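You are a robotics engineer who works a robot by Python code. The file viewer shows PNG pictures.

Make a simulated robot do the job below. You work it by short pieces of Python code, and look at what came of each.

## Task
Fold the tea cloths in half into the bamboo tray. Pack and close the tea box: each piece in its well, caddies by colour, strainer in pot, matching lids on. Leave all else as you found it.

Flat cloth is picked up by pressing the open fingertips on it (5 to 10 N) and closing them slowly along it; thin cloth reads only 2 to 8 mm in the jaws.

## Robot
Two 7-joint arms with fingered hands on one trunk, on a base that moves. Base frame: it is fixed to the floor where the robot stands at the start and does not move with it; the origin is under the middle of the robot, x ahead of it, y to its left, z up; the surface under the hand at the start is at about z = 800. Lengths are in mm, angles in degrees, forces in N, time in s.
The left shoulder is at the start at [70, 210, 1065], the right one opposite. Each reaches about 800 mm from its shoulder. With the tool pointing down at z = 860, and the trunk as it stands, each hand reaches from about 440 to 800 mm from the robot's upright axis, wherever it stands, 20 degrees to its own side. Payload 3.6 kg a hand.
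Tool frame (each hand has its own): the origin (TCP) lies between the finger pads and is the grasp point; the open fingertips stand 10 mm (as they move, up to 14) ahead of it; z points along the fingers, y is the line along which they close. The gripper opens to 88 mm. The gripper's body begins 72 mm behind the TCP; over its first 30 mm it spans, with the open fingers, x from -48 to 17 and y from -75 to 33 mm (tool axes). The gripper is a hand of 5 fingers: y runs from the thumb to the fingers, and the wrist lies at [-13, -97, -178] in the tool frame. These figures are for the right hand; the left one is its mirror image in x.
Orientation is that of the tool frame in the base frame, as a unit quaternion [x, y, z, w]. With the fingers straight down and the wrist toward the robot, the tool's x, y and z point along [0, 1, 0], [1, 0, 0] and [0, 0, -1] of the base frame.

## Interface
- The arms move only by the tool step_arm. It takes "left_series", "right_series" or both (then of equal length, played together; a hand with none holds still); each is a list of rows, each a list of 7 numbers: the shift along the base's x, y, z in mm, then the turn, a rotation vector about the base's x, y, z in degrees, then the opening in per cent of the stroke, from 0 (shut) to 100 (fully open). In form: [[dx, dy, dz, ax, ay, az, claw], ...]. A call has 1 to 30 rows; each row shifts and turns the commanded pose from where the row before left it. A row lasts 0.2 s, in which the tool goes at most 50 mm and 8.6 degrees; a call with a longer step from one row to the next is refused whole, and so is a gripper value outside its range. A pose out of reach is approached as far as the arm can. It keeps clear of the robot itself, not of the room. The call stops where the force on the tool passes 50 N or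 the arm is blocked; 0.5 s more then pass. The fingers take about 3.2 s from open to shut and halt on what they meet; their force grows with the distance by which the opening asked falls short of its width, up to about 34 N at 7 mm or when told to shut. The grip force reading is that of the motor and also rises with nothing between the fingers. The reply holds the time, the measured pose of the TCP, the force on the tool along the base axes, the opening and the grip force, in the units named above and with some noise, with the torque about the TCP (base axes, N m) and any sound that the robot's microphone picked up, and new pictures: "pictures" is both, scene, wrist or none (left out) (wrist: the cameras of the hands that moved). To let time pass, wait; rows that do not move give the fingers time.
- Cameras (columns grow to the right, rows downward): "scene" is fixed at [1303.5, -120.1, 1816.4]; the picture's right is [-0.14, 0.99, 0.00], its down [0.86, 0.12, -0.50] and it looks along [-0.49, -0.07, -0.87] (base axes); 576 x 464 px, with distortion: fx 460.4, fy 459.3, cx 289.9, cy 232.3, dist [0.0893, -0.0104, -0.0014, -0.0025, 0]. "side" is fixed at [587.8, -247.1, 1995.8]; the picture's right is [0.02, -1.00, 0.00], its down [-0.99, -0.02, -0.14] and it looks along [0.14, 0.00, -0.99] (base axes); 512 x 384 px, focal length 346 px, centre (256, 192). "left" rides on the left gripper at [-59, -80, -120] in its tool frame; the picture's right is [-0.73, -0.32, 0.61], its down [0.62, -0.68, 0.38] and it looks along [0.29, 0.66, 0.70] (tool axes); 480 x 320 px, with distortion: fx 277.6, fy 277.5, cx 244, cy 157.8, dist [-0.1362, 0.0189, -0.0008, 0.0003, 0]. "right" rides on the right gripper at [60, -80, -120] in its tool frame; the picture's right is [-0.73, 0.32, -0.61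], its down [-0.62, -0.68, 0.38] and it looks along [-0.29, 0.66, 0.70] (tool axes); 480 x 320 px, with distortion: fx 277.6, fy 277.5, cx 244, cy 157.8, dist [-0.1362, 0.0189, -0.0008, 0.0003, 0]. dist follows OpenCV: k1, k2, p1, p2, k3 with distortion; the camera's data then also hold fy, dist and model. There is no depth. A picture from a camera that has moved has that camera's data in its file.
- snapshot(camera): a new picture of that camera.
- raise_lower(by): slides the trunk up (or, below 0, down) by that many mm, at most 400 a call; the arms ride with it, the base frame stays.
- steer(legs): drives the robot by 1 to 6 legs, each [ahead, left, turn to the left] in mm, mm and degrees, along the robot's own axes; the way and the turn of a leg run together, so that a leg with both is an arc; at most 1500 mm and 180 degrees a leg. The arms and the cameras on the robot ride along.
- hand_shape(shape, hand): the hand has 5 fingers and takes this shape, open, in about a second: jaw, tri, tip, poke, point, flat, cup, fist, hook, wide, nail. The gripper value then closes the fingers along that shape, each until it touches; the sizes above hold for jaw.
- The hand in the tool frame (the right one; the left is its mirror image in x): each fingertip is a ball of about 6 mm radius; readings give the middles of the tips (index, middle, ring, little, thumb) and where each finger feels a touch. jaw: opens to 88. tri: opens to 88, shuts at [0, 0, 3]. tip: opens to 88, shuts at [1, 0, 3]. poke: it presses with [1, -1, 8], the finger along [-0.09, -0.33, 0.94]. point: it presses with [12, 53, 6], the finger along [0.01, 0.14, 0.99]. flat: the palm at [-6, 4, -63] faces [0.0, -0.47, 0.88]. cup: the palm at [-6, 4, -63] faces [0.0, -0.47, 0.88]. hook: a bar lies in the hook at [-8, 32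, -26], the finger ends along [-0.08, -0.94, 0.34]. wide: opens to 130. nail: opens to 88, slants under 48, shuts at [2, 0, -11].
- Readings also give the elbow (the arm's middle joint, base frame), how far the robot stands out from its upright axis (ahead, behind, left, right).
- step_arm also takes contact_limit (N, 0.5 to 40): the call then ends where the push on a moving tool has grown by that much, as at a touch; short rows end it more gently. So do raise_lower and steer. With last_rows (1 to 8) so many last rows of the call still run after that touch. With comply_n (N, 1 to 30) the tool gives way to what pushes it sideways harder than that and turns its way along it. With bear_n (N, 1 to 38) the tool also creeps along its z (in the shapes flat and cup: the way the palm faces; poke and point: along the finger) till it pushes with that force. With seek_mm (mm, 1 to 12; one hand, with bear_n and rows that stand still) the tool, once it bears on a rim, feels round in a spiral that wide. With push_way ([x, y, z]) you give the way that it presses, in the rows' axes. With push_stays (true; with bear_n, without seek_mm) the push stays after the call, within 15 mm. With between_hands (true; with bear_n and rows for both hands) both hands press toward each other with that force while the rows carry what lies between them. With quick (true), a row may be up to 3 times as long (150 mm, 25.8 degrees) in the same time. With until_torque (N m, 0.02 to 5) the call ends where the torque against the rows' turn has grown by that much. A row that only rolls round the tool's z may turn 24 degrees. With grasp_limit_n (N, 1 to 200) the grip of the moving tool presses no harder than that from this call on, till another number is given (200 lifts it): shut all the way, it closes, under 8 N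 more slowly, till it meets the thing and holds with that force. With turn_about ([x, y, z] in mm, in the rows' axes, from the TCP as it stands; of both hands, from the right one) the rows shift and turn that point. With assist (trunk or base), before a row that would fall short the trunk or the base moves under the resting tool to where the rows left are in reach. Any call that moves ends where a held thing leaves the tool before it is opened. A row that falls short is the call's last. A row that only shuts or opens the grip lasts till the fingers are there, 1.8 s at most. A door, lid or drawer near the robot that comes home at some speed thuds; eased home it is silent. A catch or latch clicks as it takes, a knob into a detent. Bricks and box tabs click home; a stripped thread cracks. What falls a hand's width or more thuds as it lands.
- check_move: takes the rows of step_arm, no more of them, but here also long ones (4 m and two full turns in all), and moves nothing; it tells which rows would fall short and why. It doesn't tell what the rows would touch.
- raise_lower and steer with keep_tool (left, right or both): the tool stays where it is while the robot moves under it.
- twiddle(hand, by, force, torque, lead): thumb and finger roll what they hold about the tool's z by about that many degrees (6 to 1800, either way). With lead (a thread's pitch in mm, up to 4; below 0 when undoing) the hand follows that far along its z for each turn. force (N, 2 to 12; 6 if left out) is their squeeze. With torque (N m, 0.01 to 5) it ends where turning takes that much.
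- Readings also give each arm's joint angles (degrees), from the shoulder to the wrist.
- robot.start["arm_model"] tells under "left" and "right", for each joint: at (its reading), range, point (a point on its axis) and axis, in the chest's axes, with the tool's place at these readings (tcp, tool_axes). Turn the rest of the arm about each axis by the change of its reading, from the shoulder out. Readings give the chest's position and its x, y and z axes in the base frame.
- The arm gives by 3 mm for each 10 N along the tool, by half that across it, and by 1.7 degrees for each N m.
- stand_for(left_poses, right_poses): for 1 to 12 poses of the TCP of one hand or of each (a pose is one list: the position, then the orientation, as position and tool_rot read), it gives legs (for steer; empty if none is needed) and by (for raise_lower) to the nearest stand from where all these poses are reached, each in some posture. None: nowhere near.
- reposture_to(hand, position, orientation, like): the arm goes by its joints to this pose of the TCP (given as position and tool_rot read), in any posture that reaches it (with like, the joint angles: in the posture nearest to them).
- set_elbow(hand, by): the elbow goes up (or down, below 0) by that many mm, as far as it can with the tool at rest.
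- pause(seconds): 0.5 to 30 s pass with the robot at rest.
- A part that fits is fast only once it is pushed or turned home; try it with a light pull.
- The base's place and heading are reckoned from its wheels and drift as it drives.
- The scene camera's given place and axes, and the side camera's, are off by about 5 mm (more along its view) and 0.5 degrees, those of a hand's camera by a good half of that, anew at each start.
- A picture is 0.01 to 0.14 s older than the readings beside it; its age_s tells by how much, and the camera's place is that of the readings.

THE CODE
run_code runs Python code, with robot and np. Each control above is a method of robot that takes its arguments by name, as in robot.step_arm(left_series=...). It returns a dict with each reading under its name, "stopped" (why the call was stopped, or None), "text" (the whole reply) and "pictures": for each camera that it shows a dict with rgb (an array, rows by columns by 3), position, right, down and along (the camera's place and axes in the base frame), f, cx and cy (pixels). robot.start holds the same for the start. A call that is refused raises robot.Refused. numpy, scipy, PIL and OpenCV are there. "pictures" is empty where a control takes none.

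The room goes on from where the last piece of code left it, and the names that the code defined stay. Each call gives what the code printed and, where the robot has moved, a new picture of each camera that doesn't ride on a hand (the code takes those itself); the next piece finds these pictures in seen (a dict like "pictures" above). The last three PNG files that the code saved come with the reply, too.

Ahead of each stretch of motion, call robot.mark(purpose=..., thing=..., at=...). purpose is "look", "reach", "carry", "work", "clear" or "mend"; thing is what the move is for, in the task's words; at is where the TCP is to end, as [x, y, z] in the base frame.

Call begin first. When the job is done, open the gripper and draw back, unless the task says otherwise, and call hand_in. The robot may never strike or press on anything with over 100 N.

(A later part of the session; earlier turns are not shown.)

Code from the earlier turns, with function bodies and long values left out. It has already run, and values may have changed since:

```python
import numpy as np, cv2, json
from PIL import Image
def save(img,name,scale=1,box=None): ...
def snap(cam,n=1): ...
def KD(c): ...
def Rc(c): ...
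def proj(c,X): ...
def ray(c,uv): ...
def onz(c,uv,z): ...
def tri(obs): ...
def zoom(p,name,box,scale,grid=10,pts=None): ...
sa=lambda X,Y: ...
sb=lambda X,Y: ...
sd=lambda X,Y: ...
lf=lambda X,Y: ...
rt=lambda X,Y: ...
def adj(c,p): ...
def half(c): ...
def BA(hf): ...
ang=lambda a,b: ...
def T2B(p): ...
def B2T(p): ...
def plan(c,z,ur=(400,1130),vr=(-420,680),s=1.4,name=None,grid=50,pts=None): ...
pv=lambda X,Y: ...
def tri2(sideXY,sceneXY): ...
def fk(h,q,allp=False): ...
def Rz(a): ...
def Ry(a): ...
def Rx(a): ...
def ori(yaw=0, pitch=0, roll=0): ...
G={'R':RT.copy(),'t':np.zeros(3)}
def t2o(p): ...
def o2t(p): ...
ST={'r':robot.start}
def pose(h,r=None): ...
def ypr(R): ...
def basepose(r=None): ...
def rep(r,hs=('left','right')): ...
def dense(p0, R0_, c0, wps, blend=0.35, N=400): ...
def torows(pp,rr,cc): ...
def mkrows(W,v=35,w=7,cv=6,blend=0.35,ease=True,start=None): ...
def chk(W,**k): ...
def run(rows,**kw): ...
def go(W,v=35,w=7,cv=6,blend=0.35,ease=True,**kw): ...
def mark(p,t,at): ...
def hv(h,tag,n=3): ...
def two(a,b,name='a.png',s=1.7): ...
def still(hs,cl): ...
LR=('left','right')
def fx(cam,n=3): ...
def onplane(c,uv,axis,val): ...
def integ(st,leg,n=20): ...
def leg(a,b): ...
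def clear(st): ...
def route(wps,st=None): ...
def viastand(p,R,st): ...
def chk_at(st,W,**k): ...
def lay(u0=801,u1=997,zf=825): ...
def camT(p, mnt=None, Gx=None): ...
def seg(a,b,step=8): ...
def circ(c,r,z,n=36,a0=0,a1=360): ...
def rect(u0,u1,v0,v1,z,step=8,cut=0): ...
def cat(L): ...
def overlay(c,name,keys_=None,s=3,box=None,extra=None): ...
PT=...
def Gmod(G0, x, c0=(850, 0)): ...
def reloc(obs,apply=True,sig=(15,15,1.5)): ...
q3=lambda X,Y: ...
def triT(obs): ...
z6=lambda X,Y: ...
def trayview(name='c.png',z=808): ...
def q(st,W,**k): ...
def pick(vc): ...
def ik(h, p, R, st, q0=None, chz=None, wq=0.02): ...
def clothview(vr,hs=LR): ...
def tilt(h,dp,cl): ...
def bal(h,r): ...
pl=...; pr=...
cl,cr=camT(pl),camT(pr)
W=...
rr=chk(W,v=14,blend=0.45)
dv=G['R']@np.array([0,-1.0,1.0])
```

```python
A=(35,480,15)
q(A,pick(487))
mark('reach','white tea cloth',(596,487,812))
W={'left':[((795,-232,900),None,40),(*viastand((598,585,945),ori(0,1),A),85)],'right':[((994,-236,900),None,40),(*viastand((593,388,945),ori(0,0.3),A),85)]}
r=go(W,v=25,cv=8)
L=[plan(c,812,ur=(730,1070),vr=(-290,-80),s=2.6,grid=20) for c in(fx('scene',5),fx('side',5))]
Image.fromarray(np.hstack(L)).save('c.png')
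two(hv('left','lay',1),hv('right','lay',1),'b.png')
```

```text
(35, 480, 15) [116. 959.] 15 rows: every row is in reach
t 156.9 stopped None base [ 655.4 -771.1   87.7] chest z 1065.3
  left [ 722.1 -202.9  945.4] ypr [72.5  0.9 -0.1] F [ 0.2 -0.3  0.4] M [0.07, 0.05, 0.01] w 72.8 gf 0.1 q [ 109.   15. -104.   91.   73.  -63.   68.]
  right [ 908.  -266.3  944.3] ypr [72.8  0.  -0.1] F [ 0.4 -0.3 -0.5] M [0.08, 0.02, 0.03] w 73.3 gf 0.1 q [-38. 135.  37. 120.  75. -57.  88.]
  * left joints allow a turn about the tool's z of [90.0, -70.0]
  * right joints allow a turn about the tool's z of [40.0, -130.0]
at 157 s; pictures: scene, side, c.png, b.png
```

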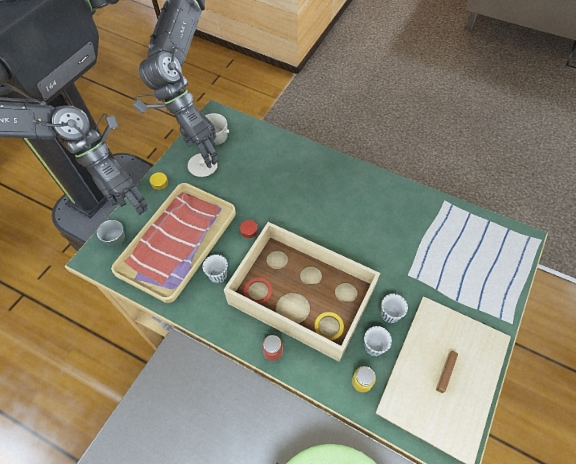

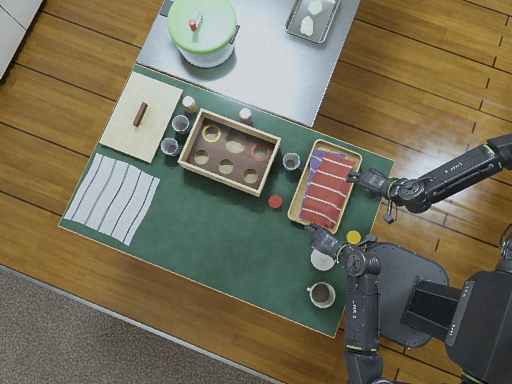

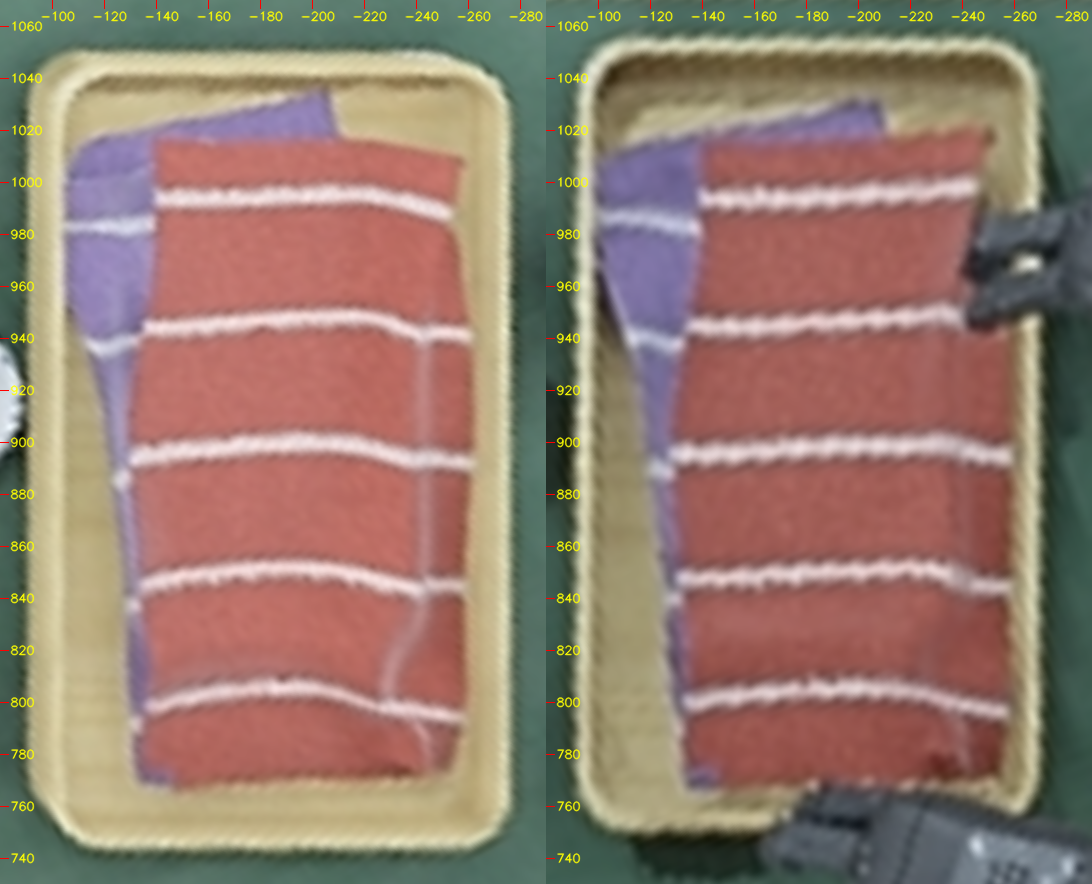

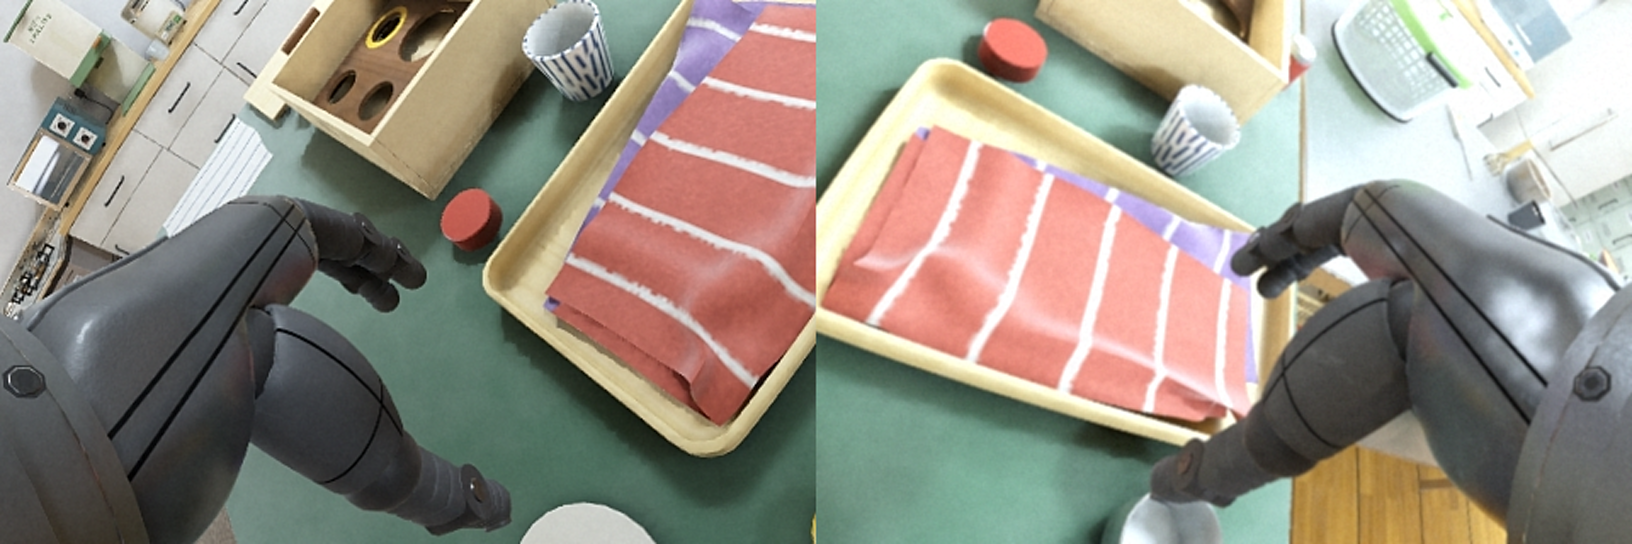

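```python
legs=route([(360,-815,72),(5,-470,28),(25,470,15)])
r=rep(robot.steer(legs=legs))
pl=hv('left','A3');pr=hv('right','A3')
overlay(camT(pl),'a.png');overlay(camT(pr),'b.png');
```

```text
[-95. 284. -16.] clear [126. 675.]
[ 37. 506. -44.] clear [154. 340.]
[364. 869. -13.] clear [126. 366.]
t 166.2 stopped None base [ 62.8 485.   11.4] chest z 1065.3
  left [634.1 558.7 945.4] ypr [-3.3  1.  -0.1] F [-0.4  0.1 -0.3] M [-0.02, -0.08, 0.01] w 73.3 gf 0.1 q [ 109.   15. -104.   91.   73.  -63.   68.]
  right [617.9 362.3 944.5] ypr [-3.1 -0.1 -0.1] F [0.1 0.5 0.4] M [-0.04, 0.07, -0.03] w 73.3 gf 0.1 q [-38. 135.  37. 120.  75. -57.  88.]
at 166 s; pictures: scene, side, a.png, b.png
```

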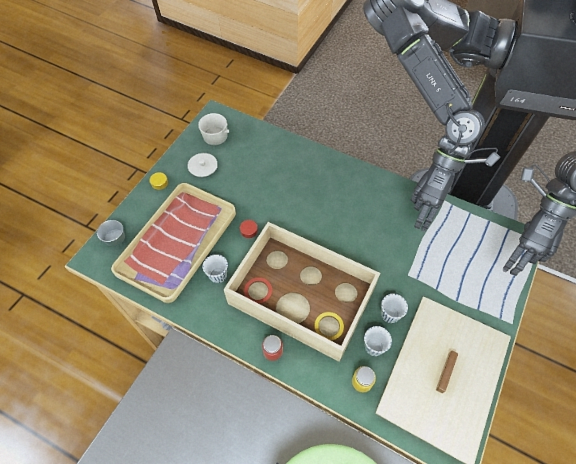

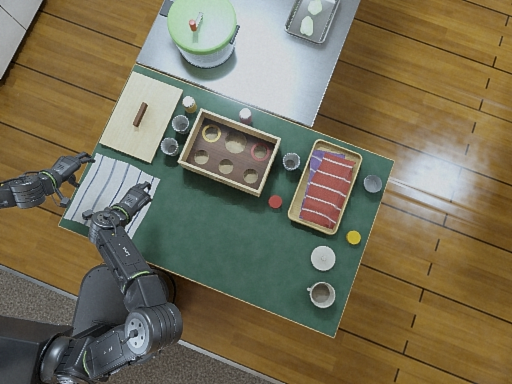

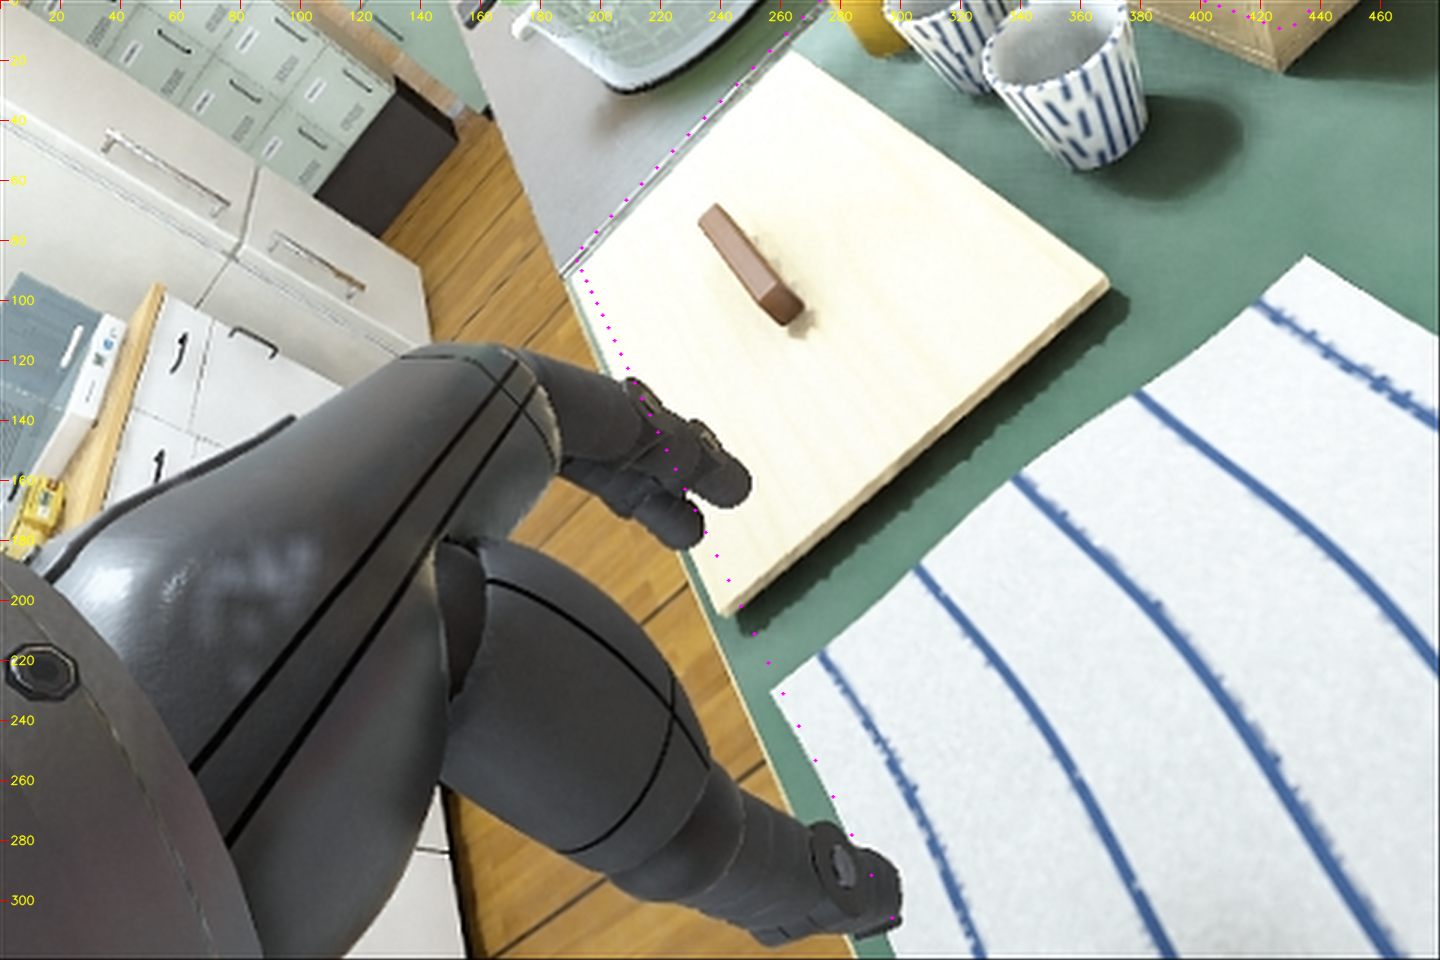

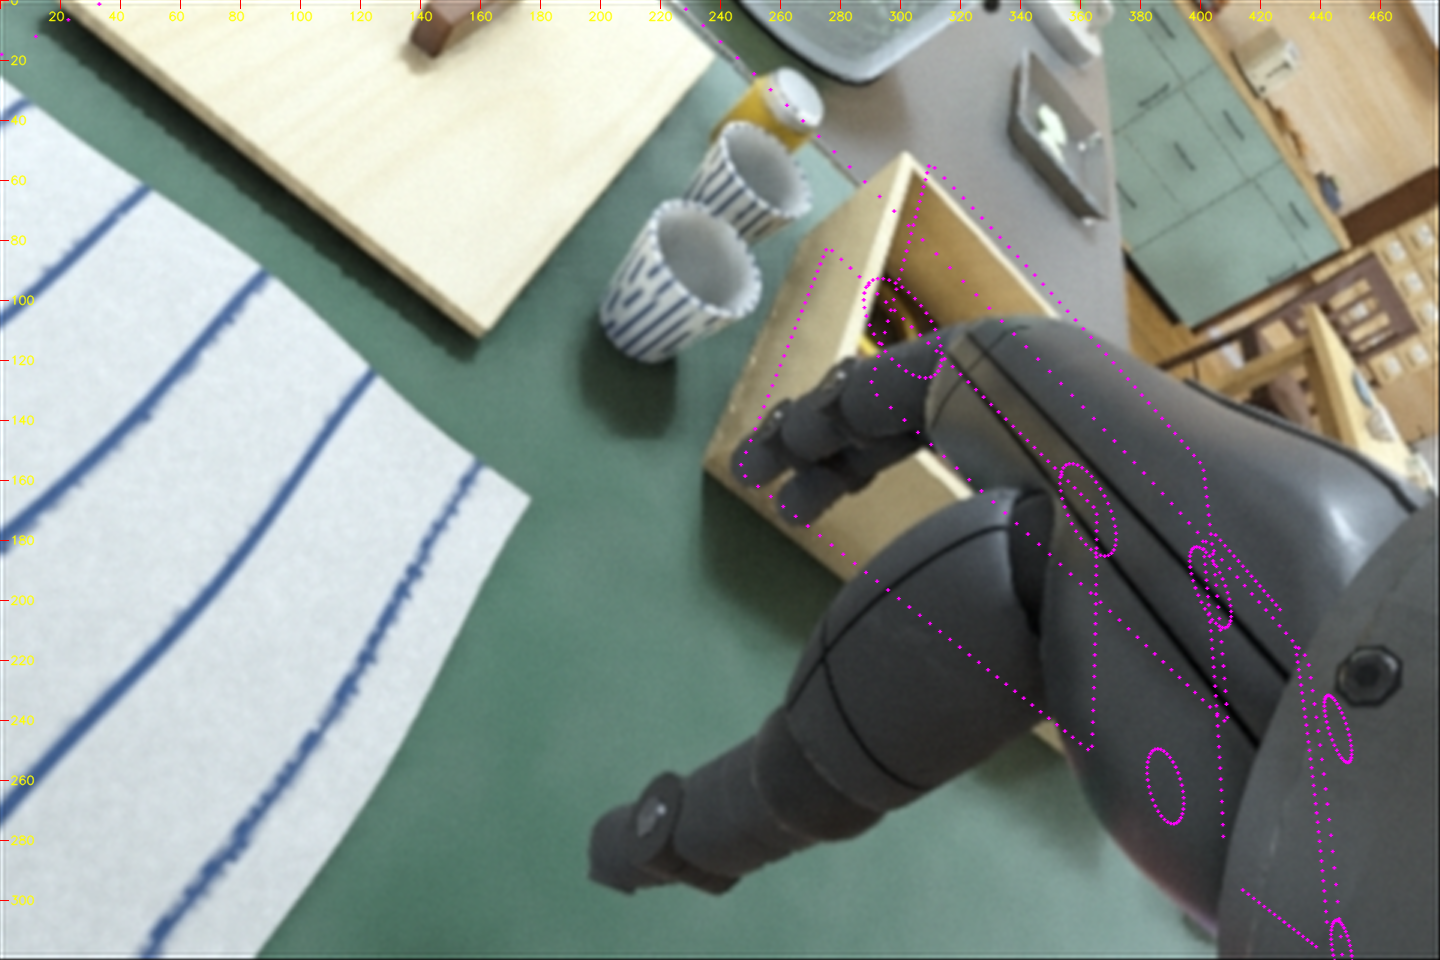

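```python
reloc([(pl,'bNL',q3(1281,73)),(pl,'WFR',q3(1306,255)),(pl,'WFL',q3(770,691)),
 (pr,'BFL',q3(906,151)),(pr,'bNL',q3(702,467)),(pr,'WFR',q3(531,499))])
rep(ST['r'])
W={'left':[((597,583,850),ori(0,1.1),85),((597,583,813),None,85)],'right':[((592.5,386,850),ori(0,0.4),85),((592.5,386,813),None,85)]}
r=go(W,v=25)
M0={h:np.array(r[h+'_torque']) for h in LR}
r=run(still(LR,[85]*6),bear_n=8,grasp_limit_n=14)
mb={h:bal(h,r) for h in LR}
```

```text
drift [ 15.12 -16.68   0.6 ] res [-0.9 -0.9  0.3 -1.2 -1.6  1.   0.6  0.3 -0.2 -0.3 -0.4  0.8]
t 166.2 stopped None base [ 72.8 460.   12.1] chest z 1065.3
  left [643.4 539.7 945.4] ypr [-2.7  1.  -0.1] F [-0.4  0.  -0.3] M [-0.02, -0.08, 0.01] w 73.3 gf 0.1 q [ 109.   15. -104.   91.   73.  -63.   68.]
  right [629.3 343.2 944.5] ypr [-2.4 -0.1 -0.1] F [0.1 0.5 0.4] M [-0.04, 0.07, -0.03] w 73.3 gf 0.1 q [-38. 135.  37. 120.  75. -57.  88.]
t 168.4 stopped None base [ 72.8 460.   12.1] chest z 1065.6
  left [596.4 584.2 813.4] ypr [ 0.2  1.1 -0.2] F [-0.4 -0.  -0.1] M [-0.02, -0.06, 0.01] w 73.3 gf 0.0 q [  98.   24. -113.  105.   51.  -60.   86.]
  right [592.1 387.2 813.1] ypr [-0.1  0.3 -0. ] F [0.3 0.  0.3] M [0.02, 0.06, 0.02] w 73.3 gf 0.0 q [-59. 144.  37. 125.  48. -58. 116.]
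  * left joints allow a turn about the tool's z of [40.0, -90.0]
  * right joints allow a turn about the tool's z of [20.0, -60.0]
t 170.2 stopped None base [ 72.7 460.   12.1] chest z 1065.6
  left [594.6 583.8 811.1] ypr [ 0.2  0.6 -0.1] F [-4.7 -0.2  8.7] M [0.09, 0.28, 0.01] w 71.6 gf 4.7 q [  98.   23. -113.  104.   51.  -59.   86.]
  right [591.9 387.  810.3] ypr [-0.1  0.6 -0.1] F [ 0.9 -1.7  9.1] M [-0.03, -0.03, -0.03] w 77.5 gf 6.6 q [-60. 144.  37. 124.  47. -58. 116.]
  * left_mean force [-0.36, -0.57, 7.33]
  * right_mean force [0.42, -0.18, 6.33]
  * left joints allow a turn about the tool's z of [40.0, -90.0]
  * right joints allow a turn about the tool's z of [20.0, -130.0]
    left Mv 0.36 F 8.7 du -41 tips y [ 33.2  35.7 -41.1] z [4.9 3.5 4. ]
    right Mv -0.1 F 9.1 du 11 tips y [ 42.8  42.5 -43.8] z [2.5 4.3 2.3]
at 170 s; pictures: scene, side
```

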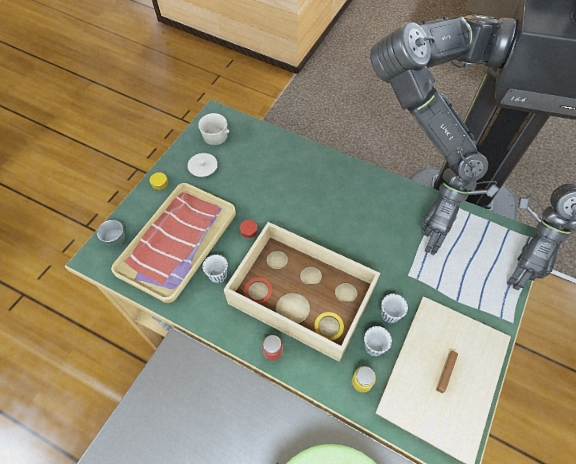

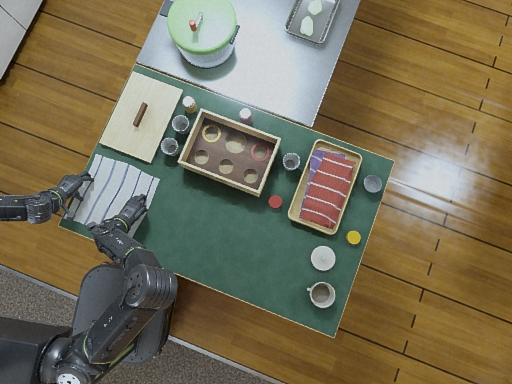

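```python
mark('work','white tea cloth',(595,485,810))
rows={'left':[tilt('left',-1.0,85),tilt('left',0,80),tilt('left',0,75),tilt('left',0,70),tilt('left',0,70)],
      'right':[tilt('right',0.1,85),tilt('right',-0.1,80),tilt('right',-0.2,75),tilt('right',-0.2,70),tilt('right',0,70)]}
r=run(rows,bear_n=8); mb={h:bal(h,r) for h in LR}
clothview((320,650))
```

```text
t 171.9 stopped None base [ 72.9 460.1  12.1] chest z 1065.5
  left [596.8 583.8 810.5] ypr [0.2 0.2 0. ] F [-1.3 -0.   8.5] M [0.05, 0.02, 0.0] w 54.6 gf 3.0 q [  98.   23. -113.  104.   52.  -59.   85.]
  right [592.1 387.5 810. ] ypr [ 0.  -0.   0.2] F [-0.6  0.3  5. ] M [-0.03, -0.03, -0.02] w 35.2 gf 1.1 q [-59. 144.  37. 124.  48. -57. 116.]
  * left joints allow a turn about the tool's z of [40.0, -90.0]
  * right joints allow a turn about the tool's z of [20.0, -130.0]
    left Mv 0.1 F 8.5 du -12 tips y [ 29.7  27.7 -35.3] z [3.6 3.2 2.6]
    right Mv -0.1 F 5.0 du 20 tips y [ 21.9  21.9 -24.6] z [2.7 2.2 2.2]
at 173 s; pictures: scene, side, b.png, a.png
```

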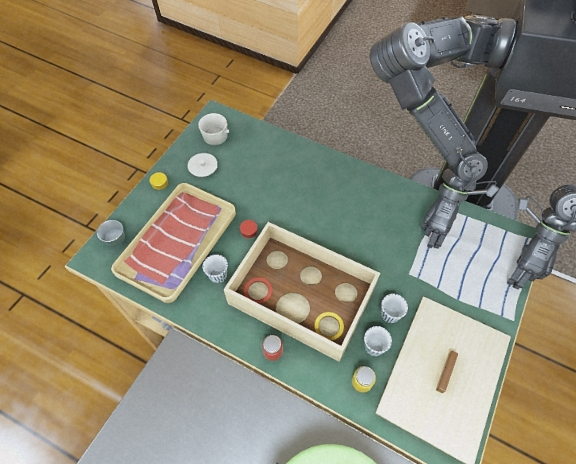

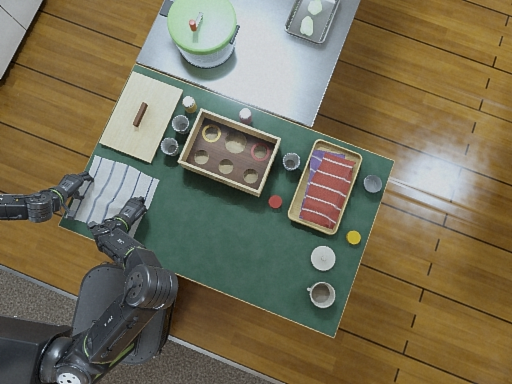

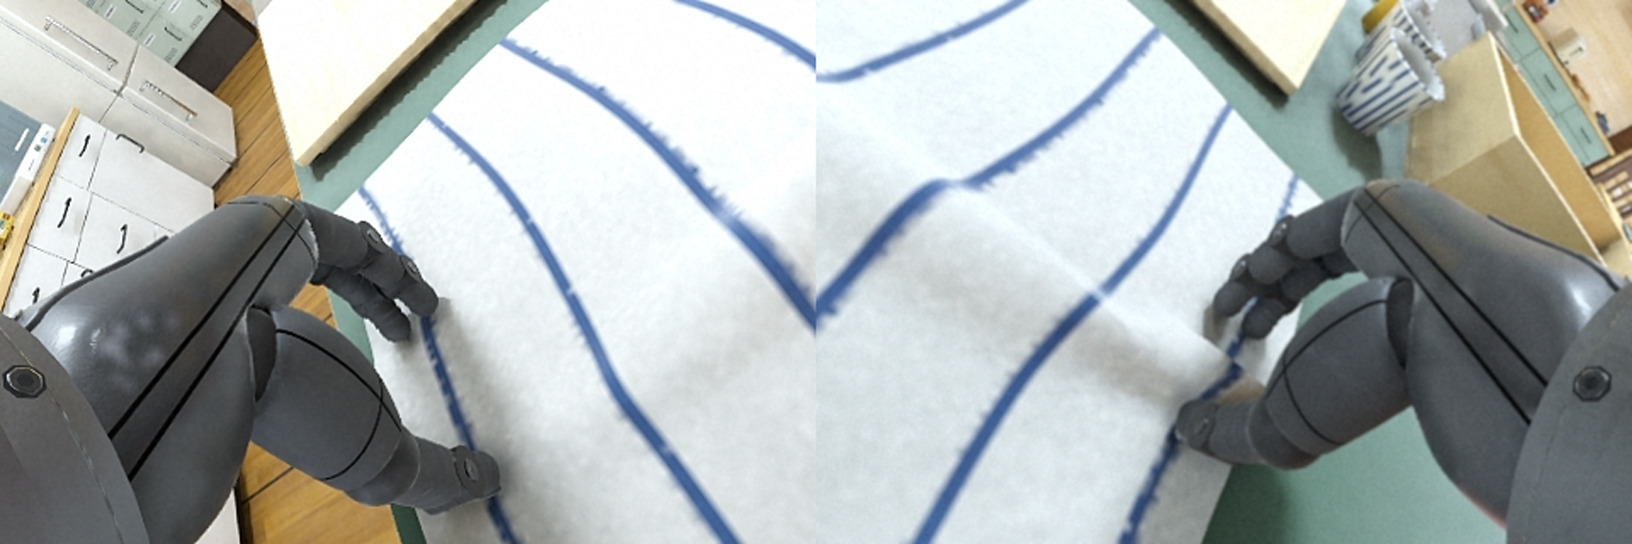

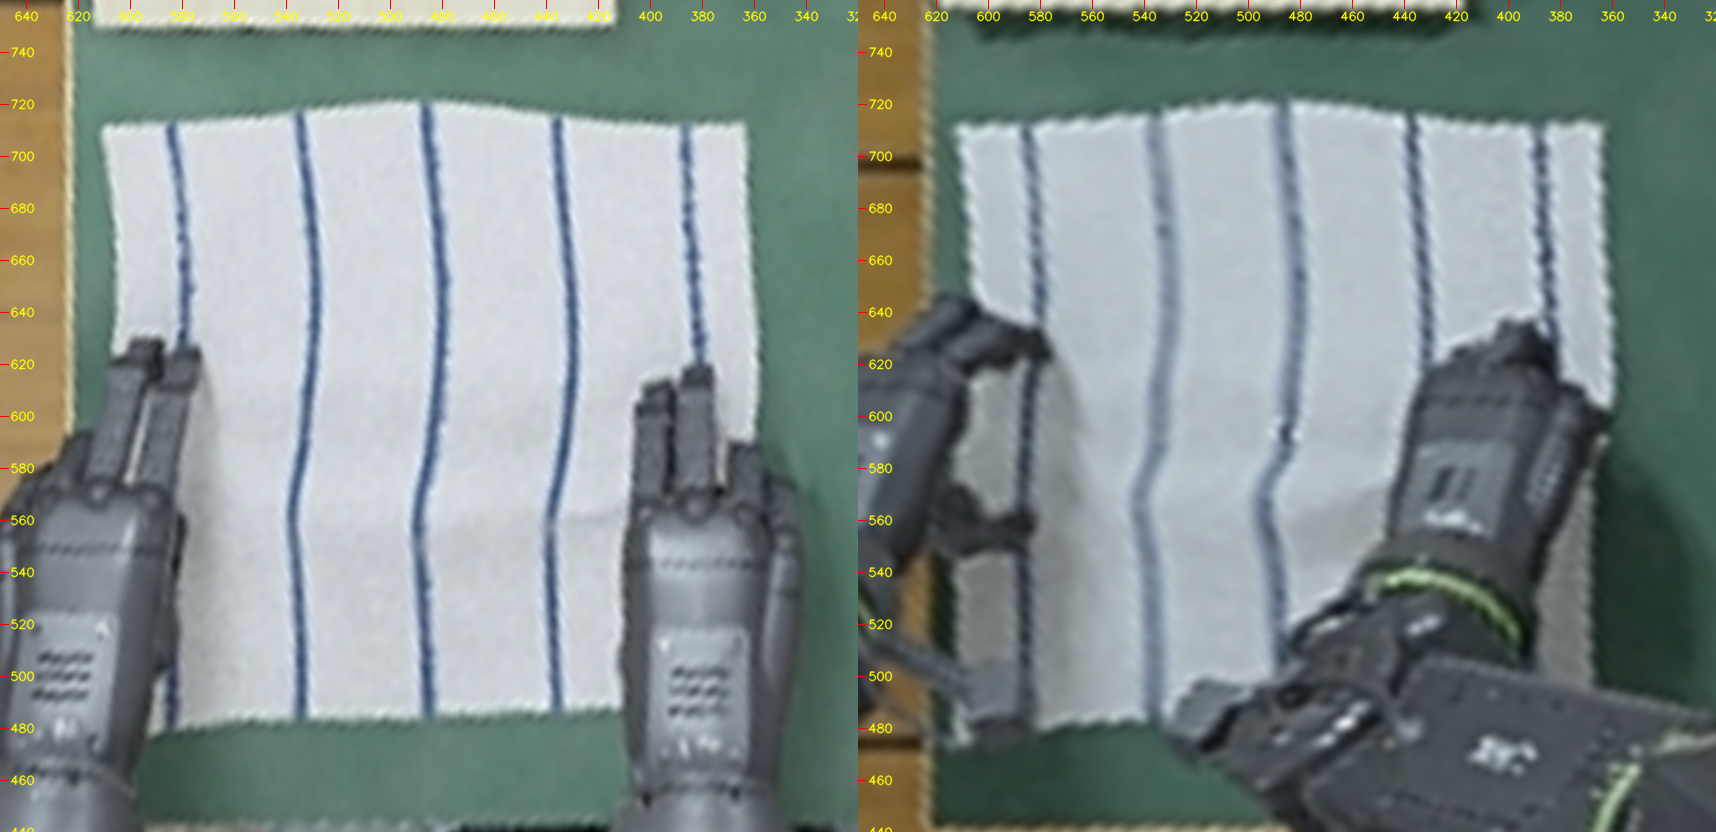

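```python
rows={'left':[tilt('left',-0.4,62),tilt('left',0,0),tilt('left',0,0),tilt('left',0,0)],
      'right':[tilt('right',0,40),tilt('right',0,0),tilt('right',0,0),tilt('right',0,0)]}
r=run(rows,bear_n=7); mb={h:bal(h,r) for h in LR}
clothview((320,650))
```

```text
t 176.7 stopped None base [ 72.8 460.   12.1] chest z 1065.6
  left [597.4 584.5 810.3] ypr [ 0.2 -0.   0.2] F [3.  2.4 8.8] M [-0.04, -0.09, 0.06] w 9.2 gf 14.1 q [  97.   23. -113.  104.   52.  -60.   85.]
  right [592.1 387.6 808.9] ypr [0.  0.3 0.2] F [-0.1 -0.3  8.2] M [0.02, -0.14, 0.01] w 10.4 gf 14.1 q [-60. 144.  37. 124.  47. -57. 116.]
  * left_mean force [2.23, 0.78, 8.3]
  * right_mean force [0.29, -0.18, 7.28]
  * left joints allow a turn about the tool's z of [40.0, -90.0]
  * right joints allow a turn about the tool's z of [20.0, -120.0]
    left Mv -0.04 F 8.8 du 4 tips y [ 8.7  7.6 -3.9] z [2.9 1.4 0.1]
    right Mv -0.19 F 8.2 du 23 tips y [ 9.3 11.5 -1.5] z [2.  1.1 0.7]
at 177 s; pictures: scene, side, b.png, a.png
```

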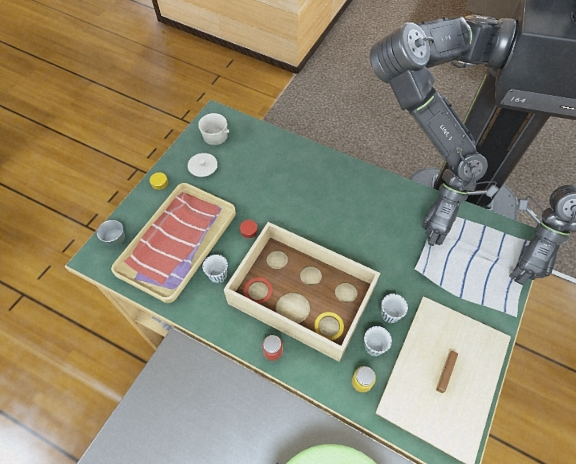

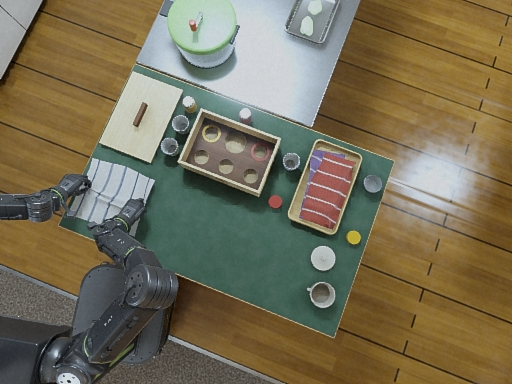

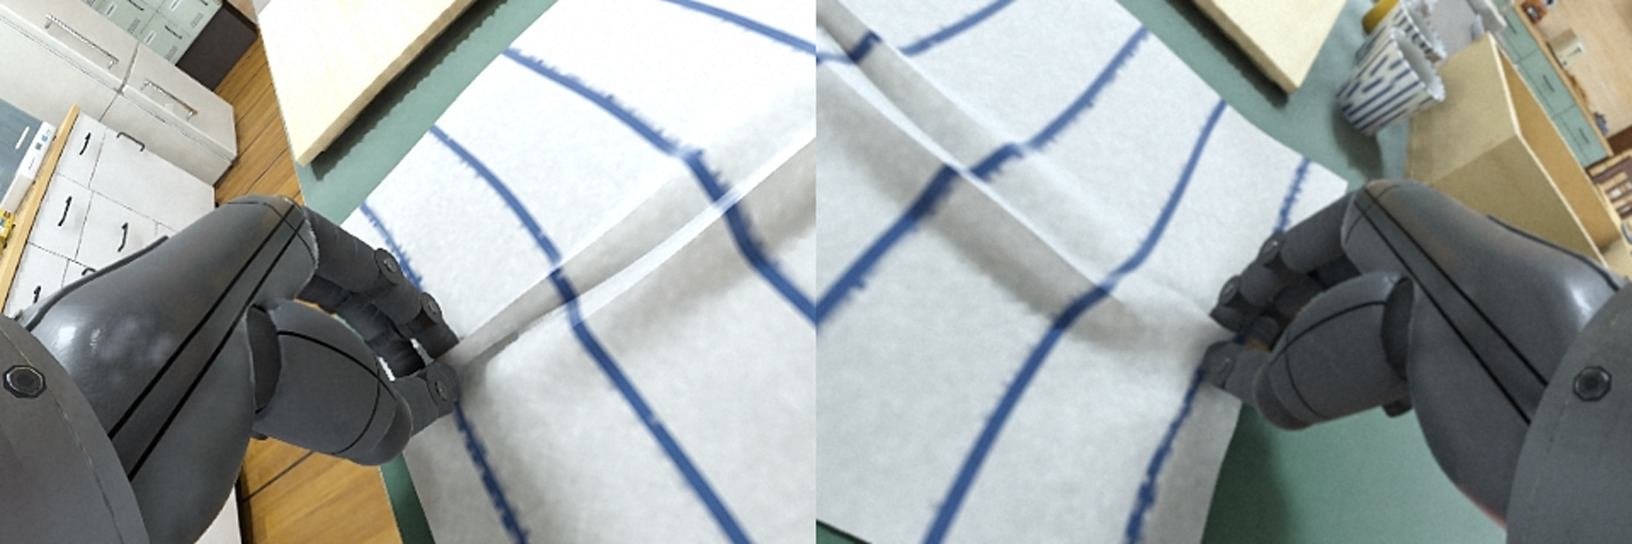

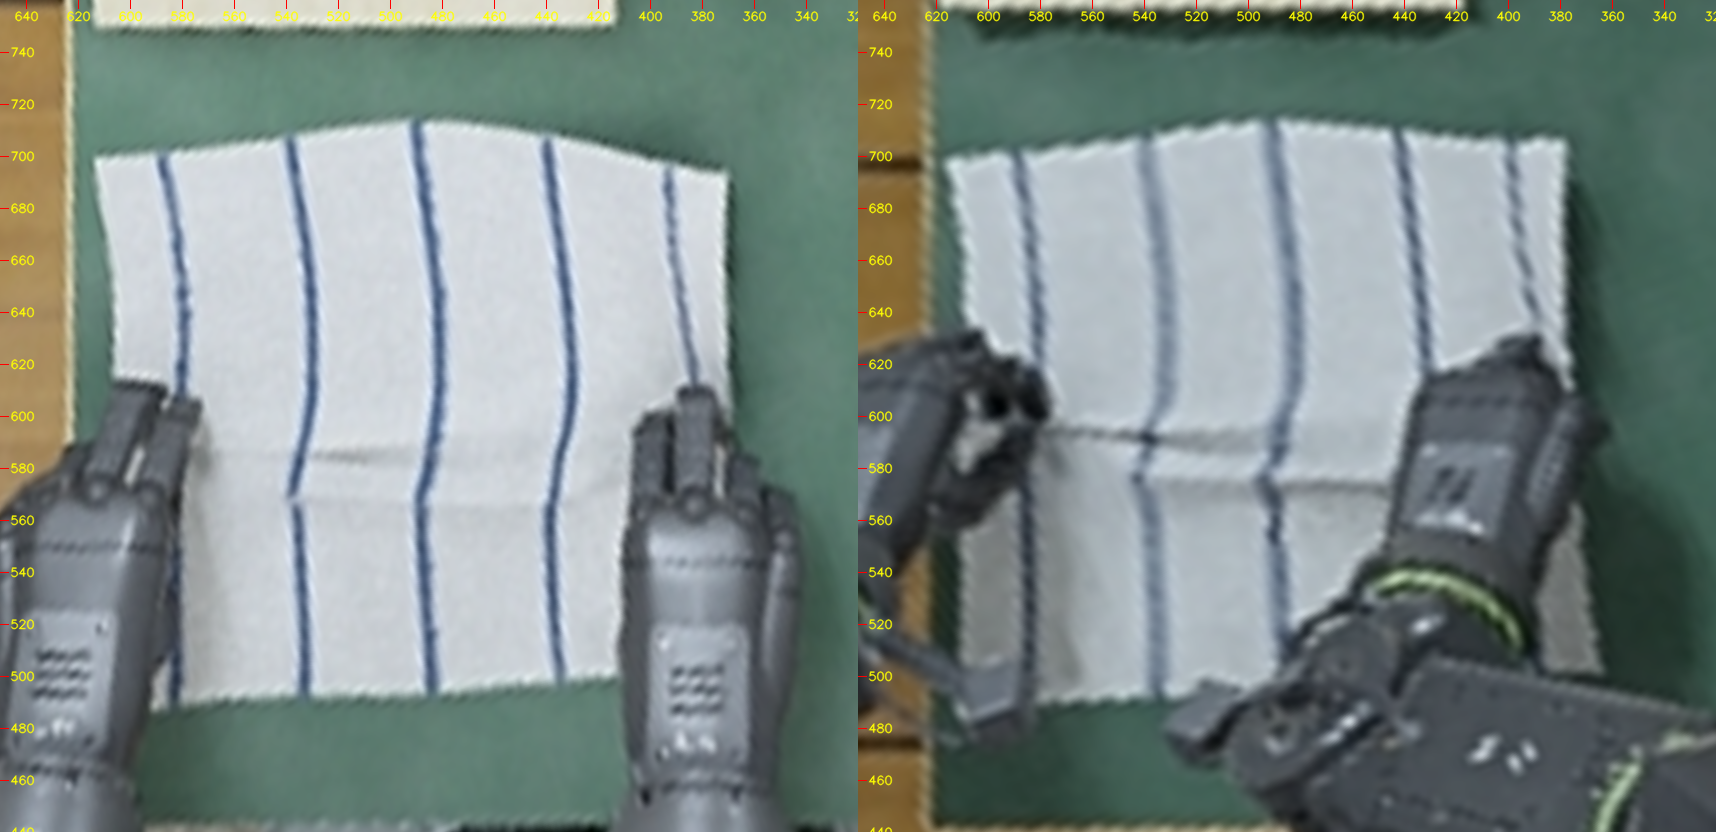

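```python
mark('carry','white tea cloth',(898,-190,1015))
B=(655,-765,88)
W={'left':[((597,584.3,870),ori(0,0),0),((596,584,950),ori(0,2),0),(*viastand((801.5,-190,1015),ori(90,4),B),0)],'right':[((592.5,387.8,870),ori(0,0),0),((593,388,950),ori(0,2),0),(*viastand((997.5,-190,1015),ori(90,4),B),0)]}
rr=chk(W,v=16,w=4)
if 'every row is in reach' in rr['text']:
    r=go(W,v=16,w=4)
    two(hv('left','hang',1),hv('right','hang',1),'b.png')
```

```text
22 rows: every row is in reach
left fingertips at the last pose, as now bent (base frame): [[789.0, 197.0, 1008.0], [790.0, 212.0, 1010.0], [776.0, 227.0, 1065.0], [777.0, 237.0, 1070.0], [777.0, 203.0, 1010.0]]
right fingertips at the last pose, as now bent (base frame): [[769.0, 15.0, 1010.0], [771.0, 1.0, 1011.0], [751.0, -11.0, 1066.0], [747.0, -20.0, 1070.0], [758.0, 10.0, 1011.0]]
t 181.9 stopped None base [ 72.8 460.   12.1] chest z 1064.7
  left [ 665.8  456.4 1011. ] ypr [14.   3.7 -0.1] F [-0.2  0.2 -0.3] M [-0.03, -0.02, -0.03] w 4.4 gf 13.6 q [ 115.   -6. -101.   69.   78.  -76.   79.]
  right [ 714.7  265.8 1011.4] ypr [13.8  3.7 -0.4] F [ 0.2  0.8 -0.5] M [-0.07, 0.05, -0.06] w 10.2 gf 14.3 q [-39. 124.  43.  98.  92. -50.  37.]
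  * left joints allow a turn about the tool's z of [100.0, -20.0]
  * right joints allow a turn about the tool's z of [70.0, -80.0]
at 182 s; pictures: scene, side, b.png
```

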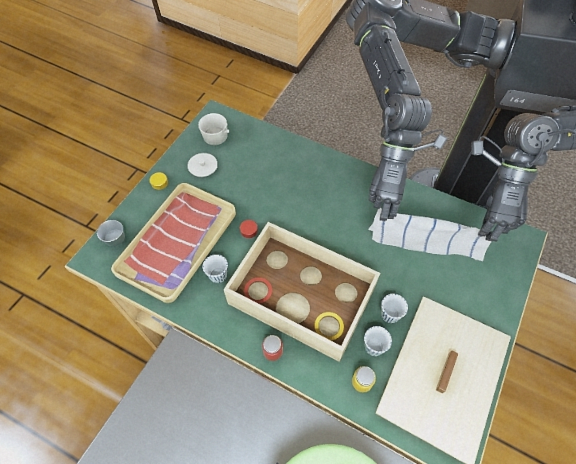

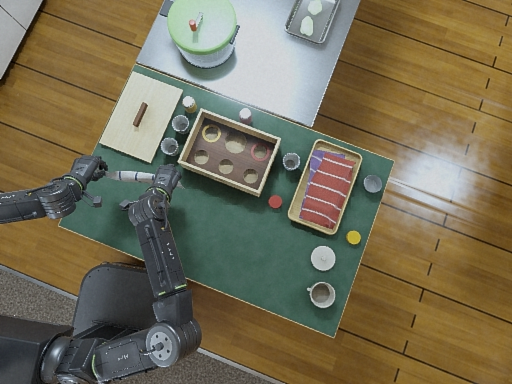

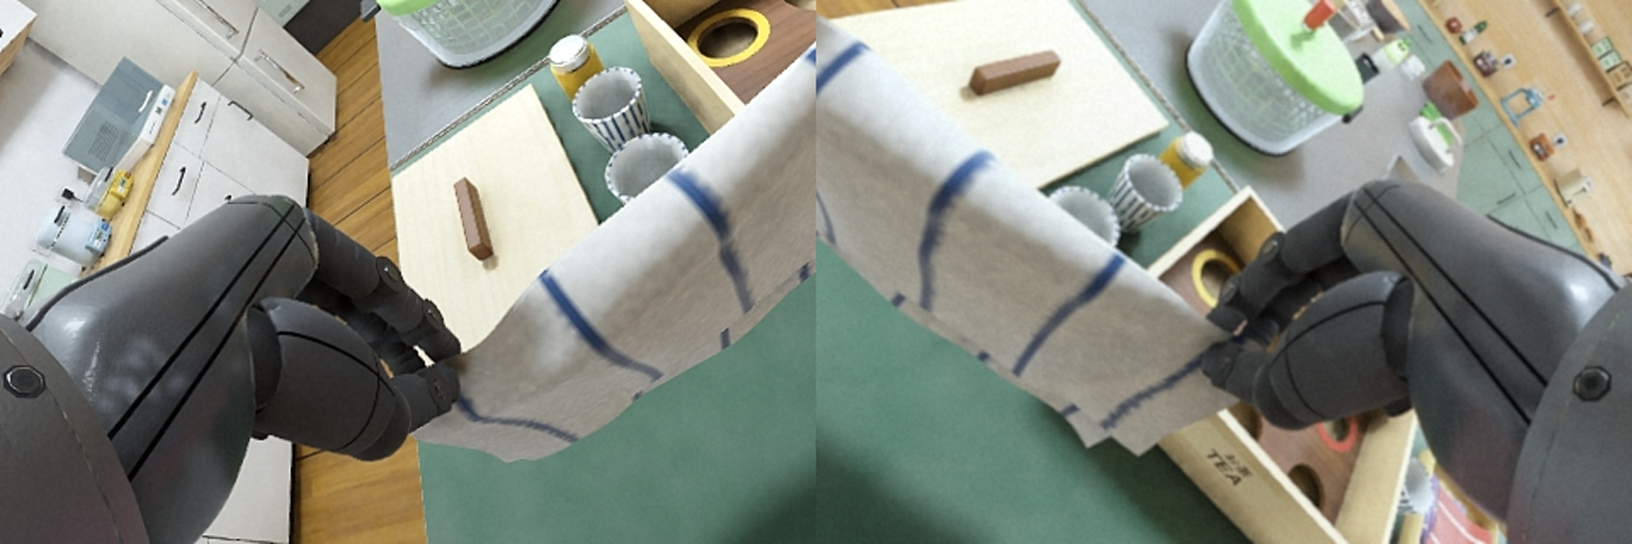

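```python
legs=route([(5,-460,26),(355,-810,72),B])
r=rep(robot.steer(legs=legs))
pl=hv('left','B3');pr=hv('right','B3')
overlay(camT(pl),'a.png');overlay(camT(pr),'b.png');
a=zoom(fx('scene'),None,(80,130,260,310),5,20);b=zoom(fx('side'),None,(270,100,400,250),6,20)
Image.fromarray(np.hstack([a,b])).save('c.png')
```

```text
[-365. -850.   14.] clear [ 91. 354.]
[ -35. -507.   46.] clear [152. 345.]
[  97. -289.   16.] clear [118. 687.]
t 192.1 stopped None base [ 691.  -789.4   89.6] chest z 1064.7
  left [ 823.2 -215.  1011.9] ypr [91.3  3.8 -0.3] F [-0.1 -0.3  0.6] M [0.01, -0.01, 0.01] w 4.2 gf 14.5 q [ 115.   -5. -101.   70.   78.  -76.   80.]
  right [1019.8 -209.7 1012.7] ypr [91.1  3.8 -0.5] F [ 0.6  1.6 -0.2] M [-0.13, 0.14, 0.06] w 10.2 gf 14.0 q [-39. 124.  43.  98.  92. -50.  37.]
at 194 s; pictures: scene, side, a.png, b.png, c.png
```

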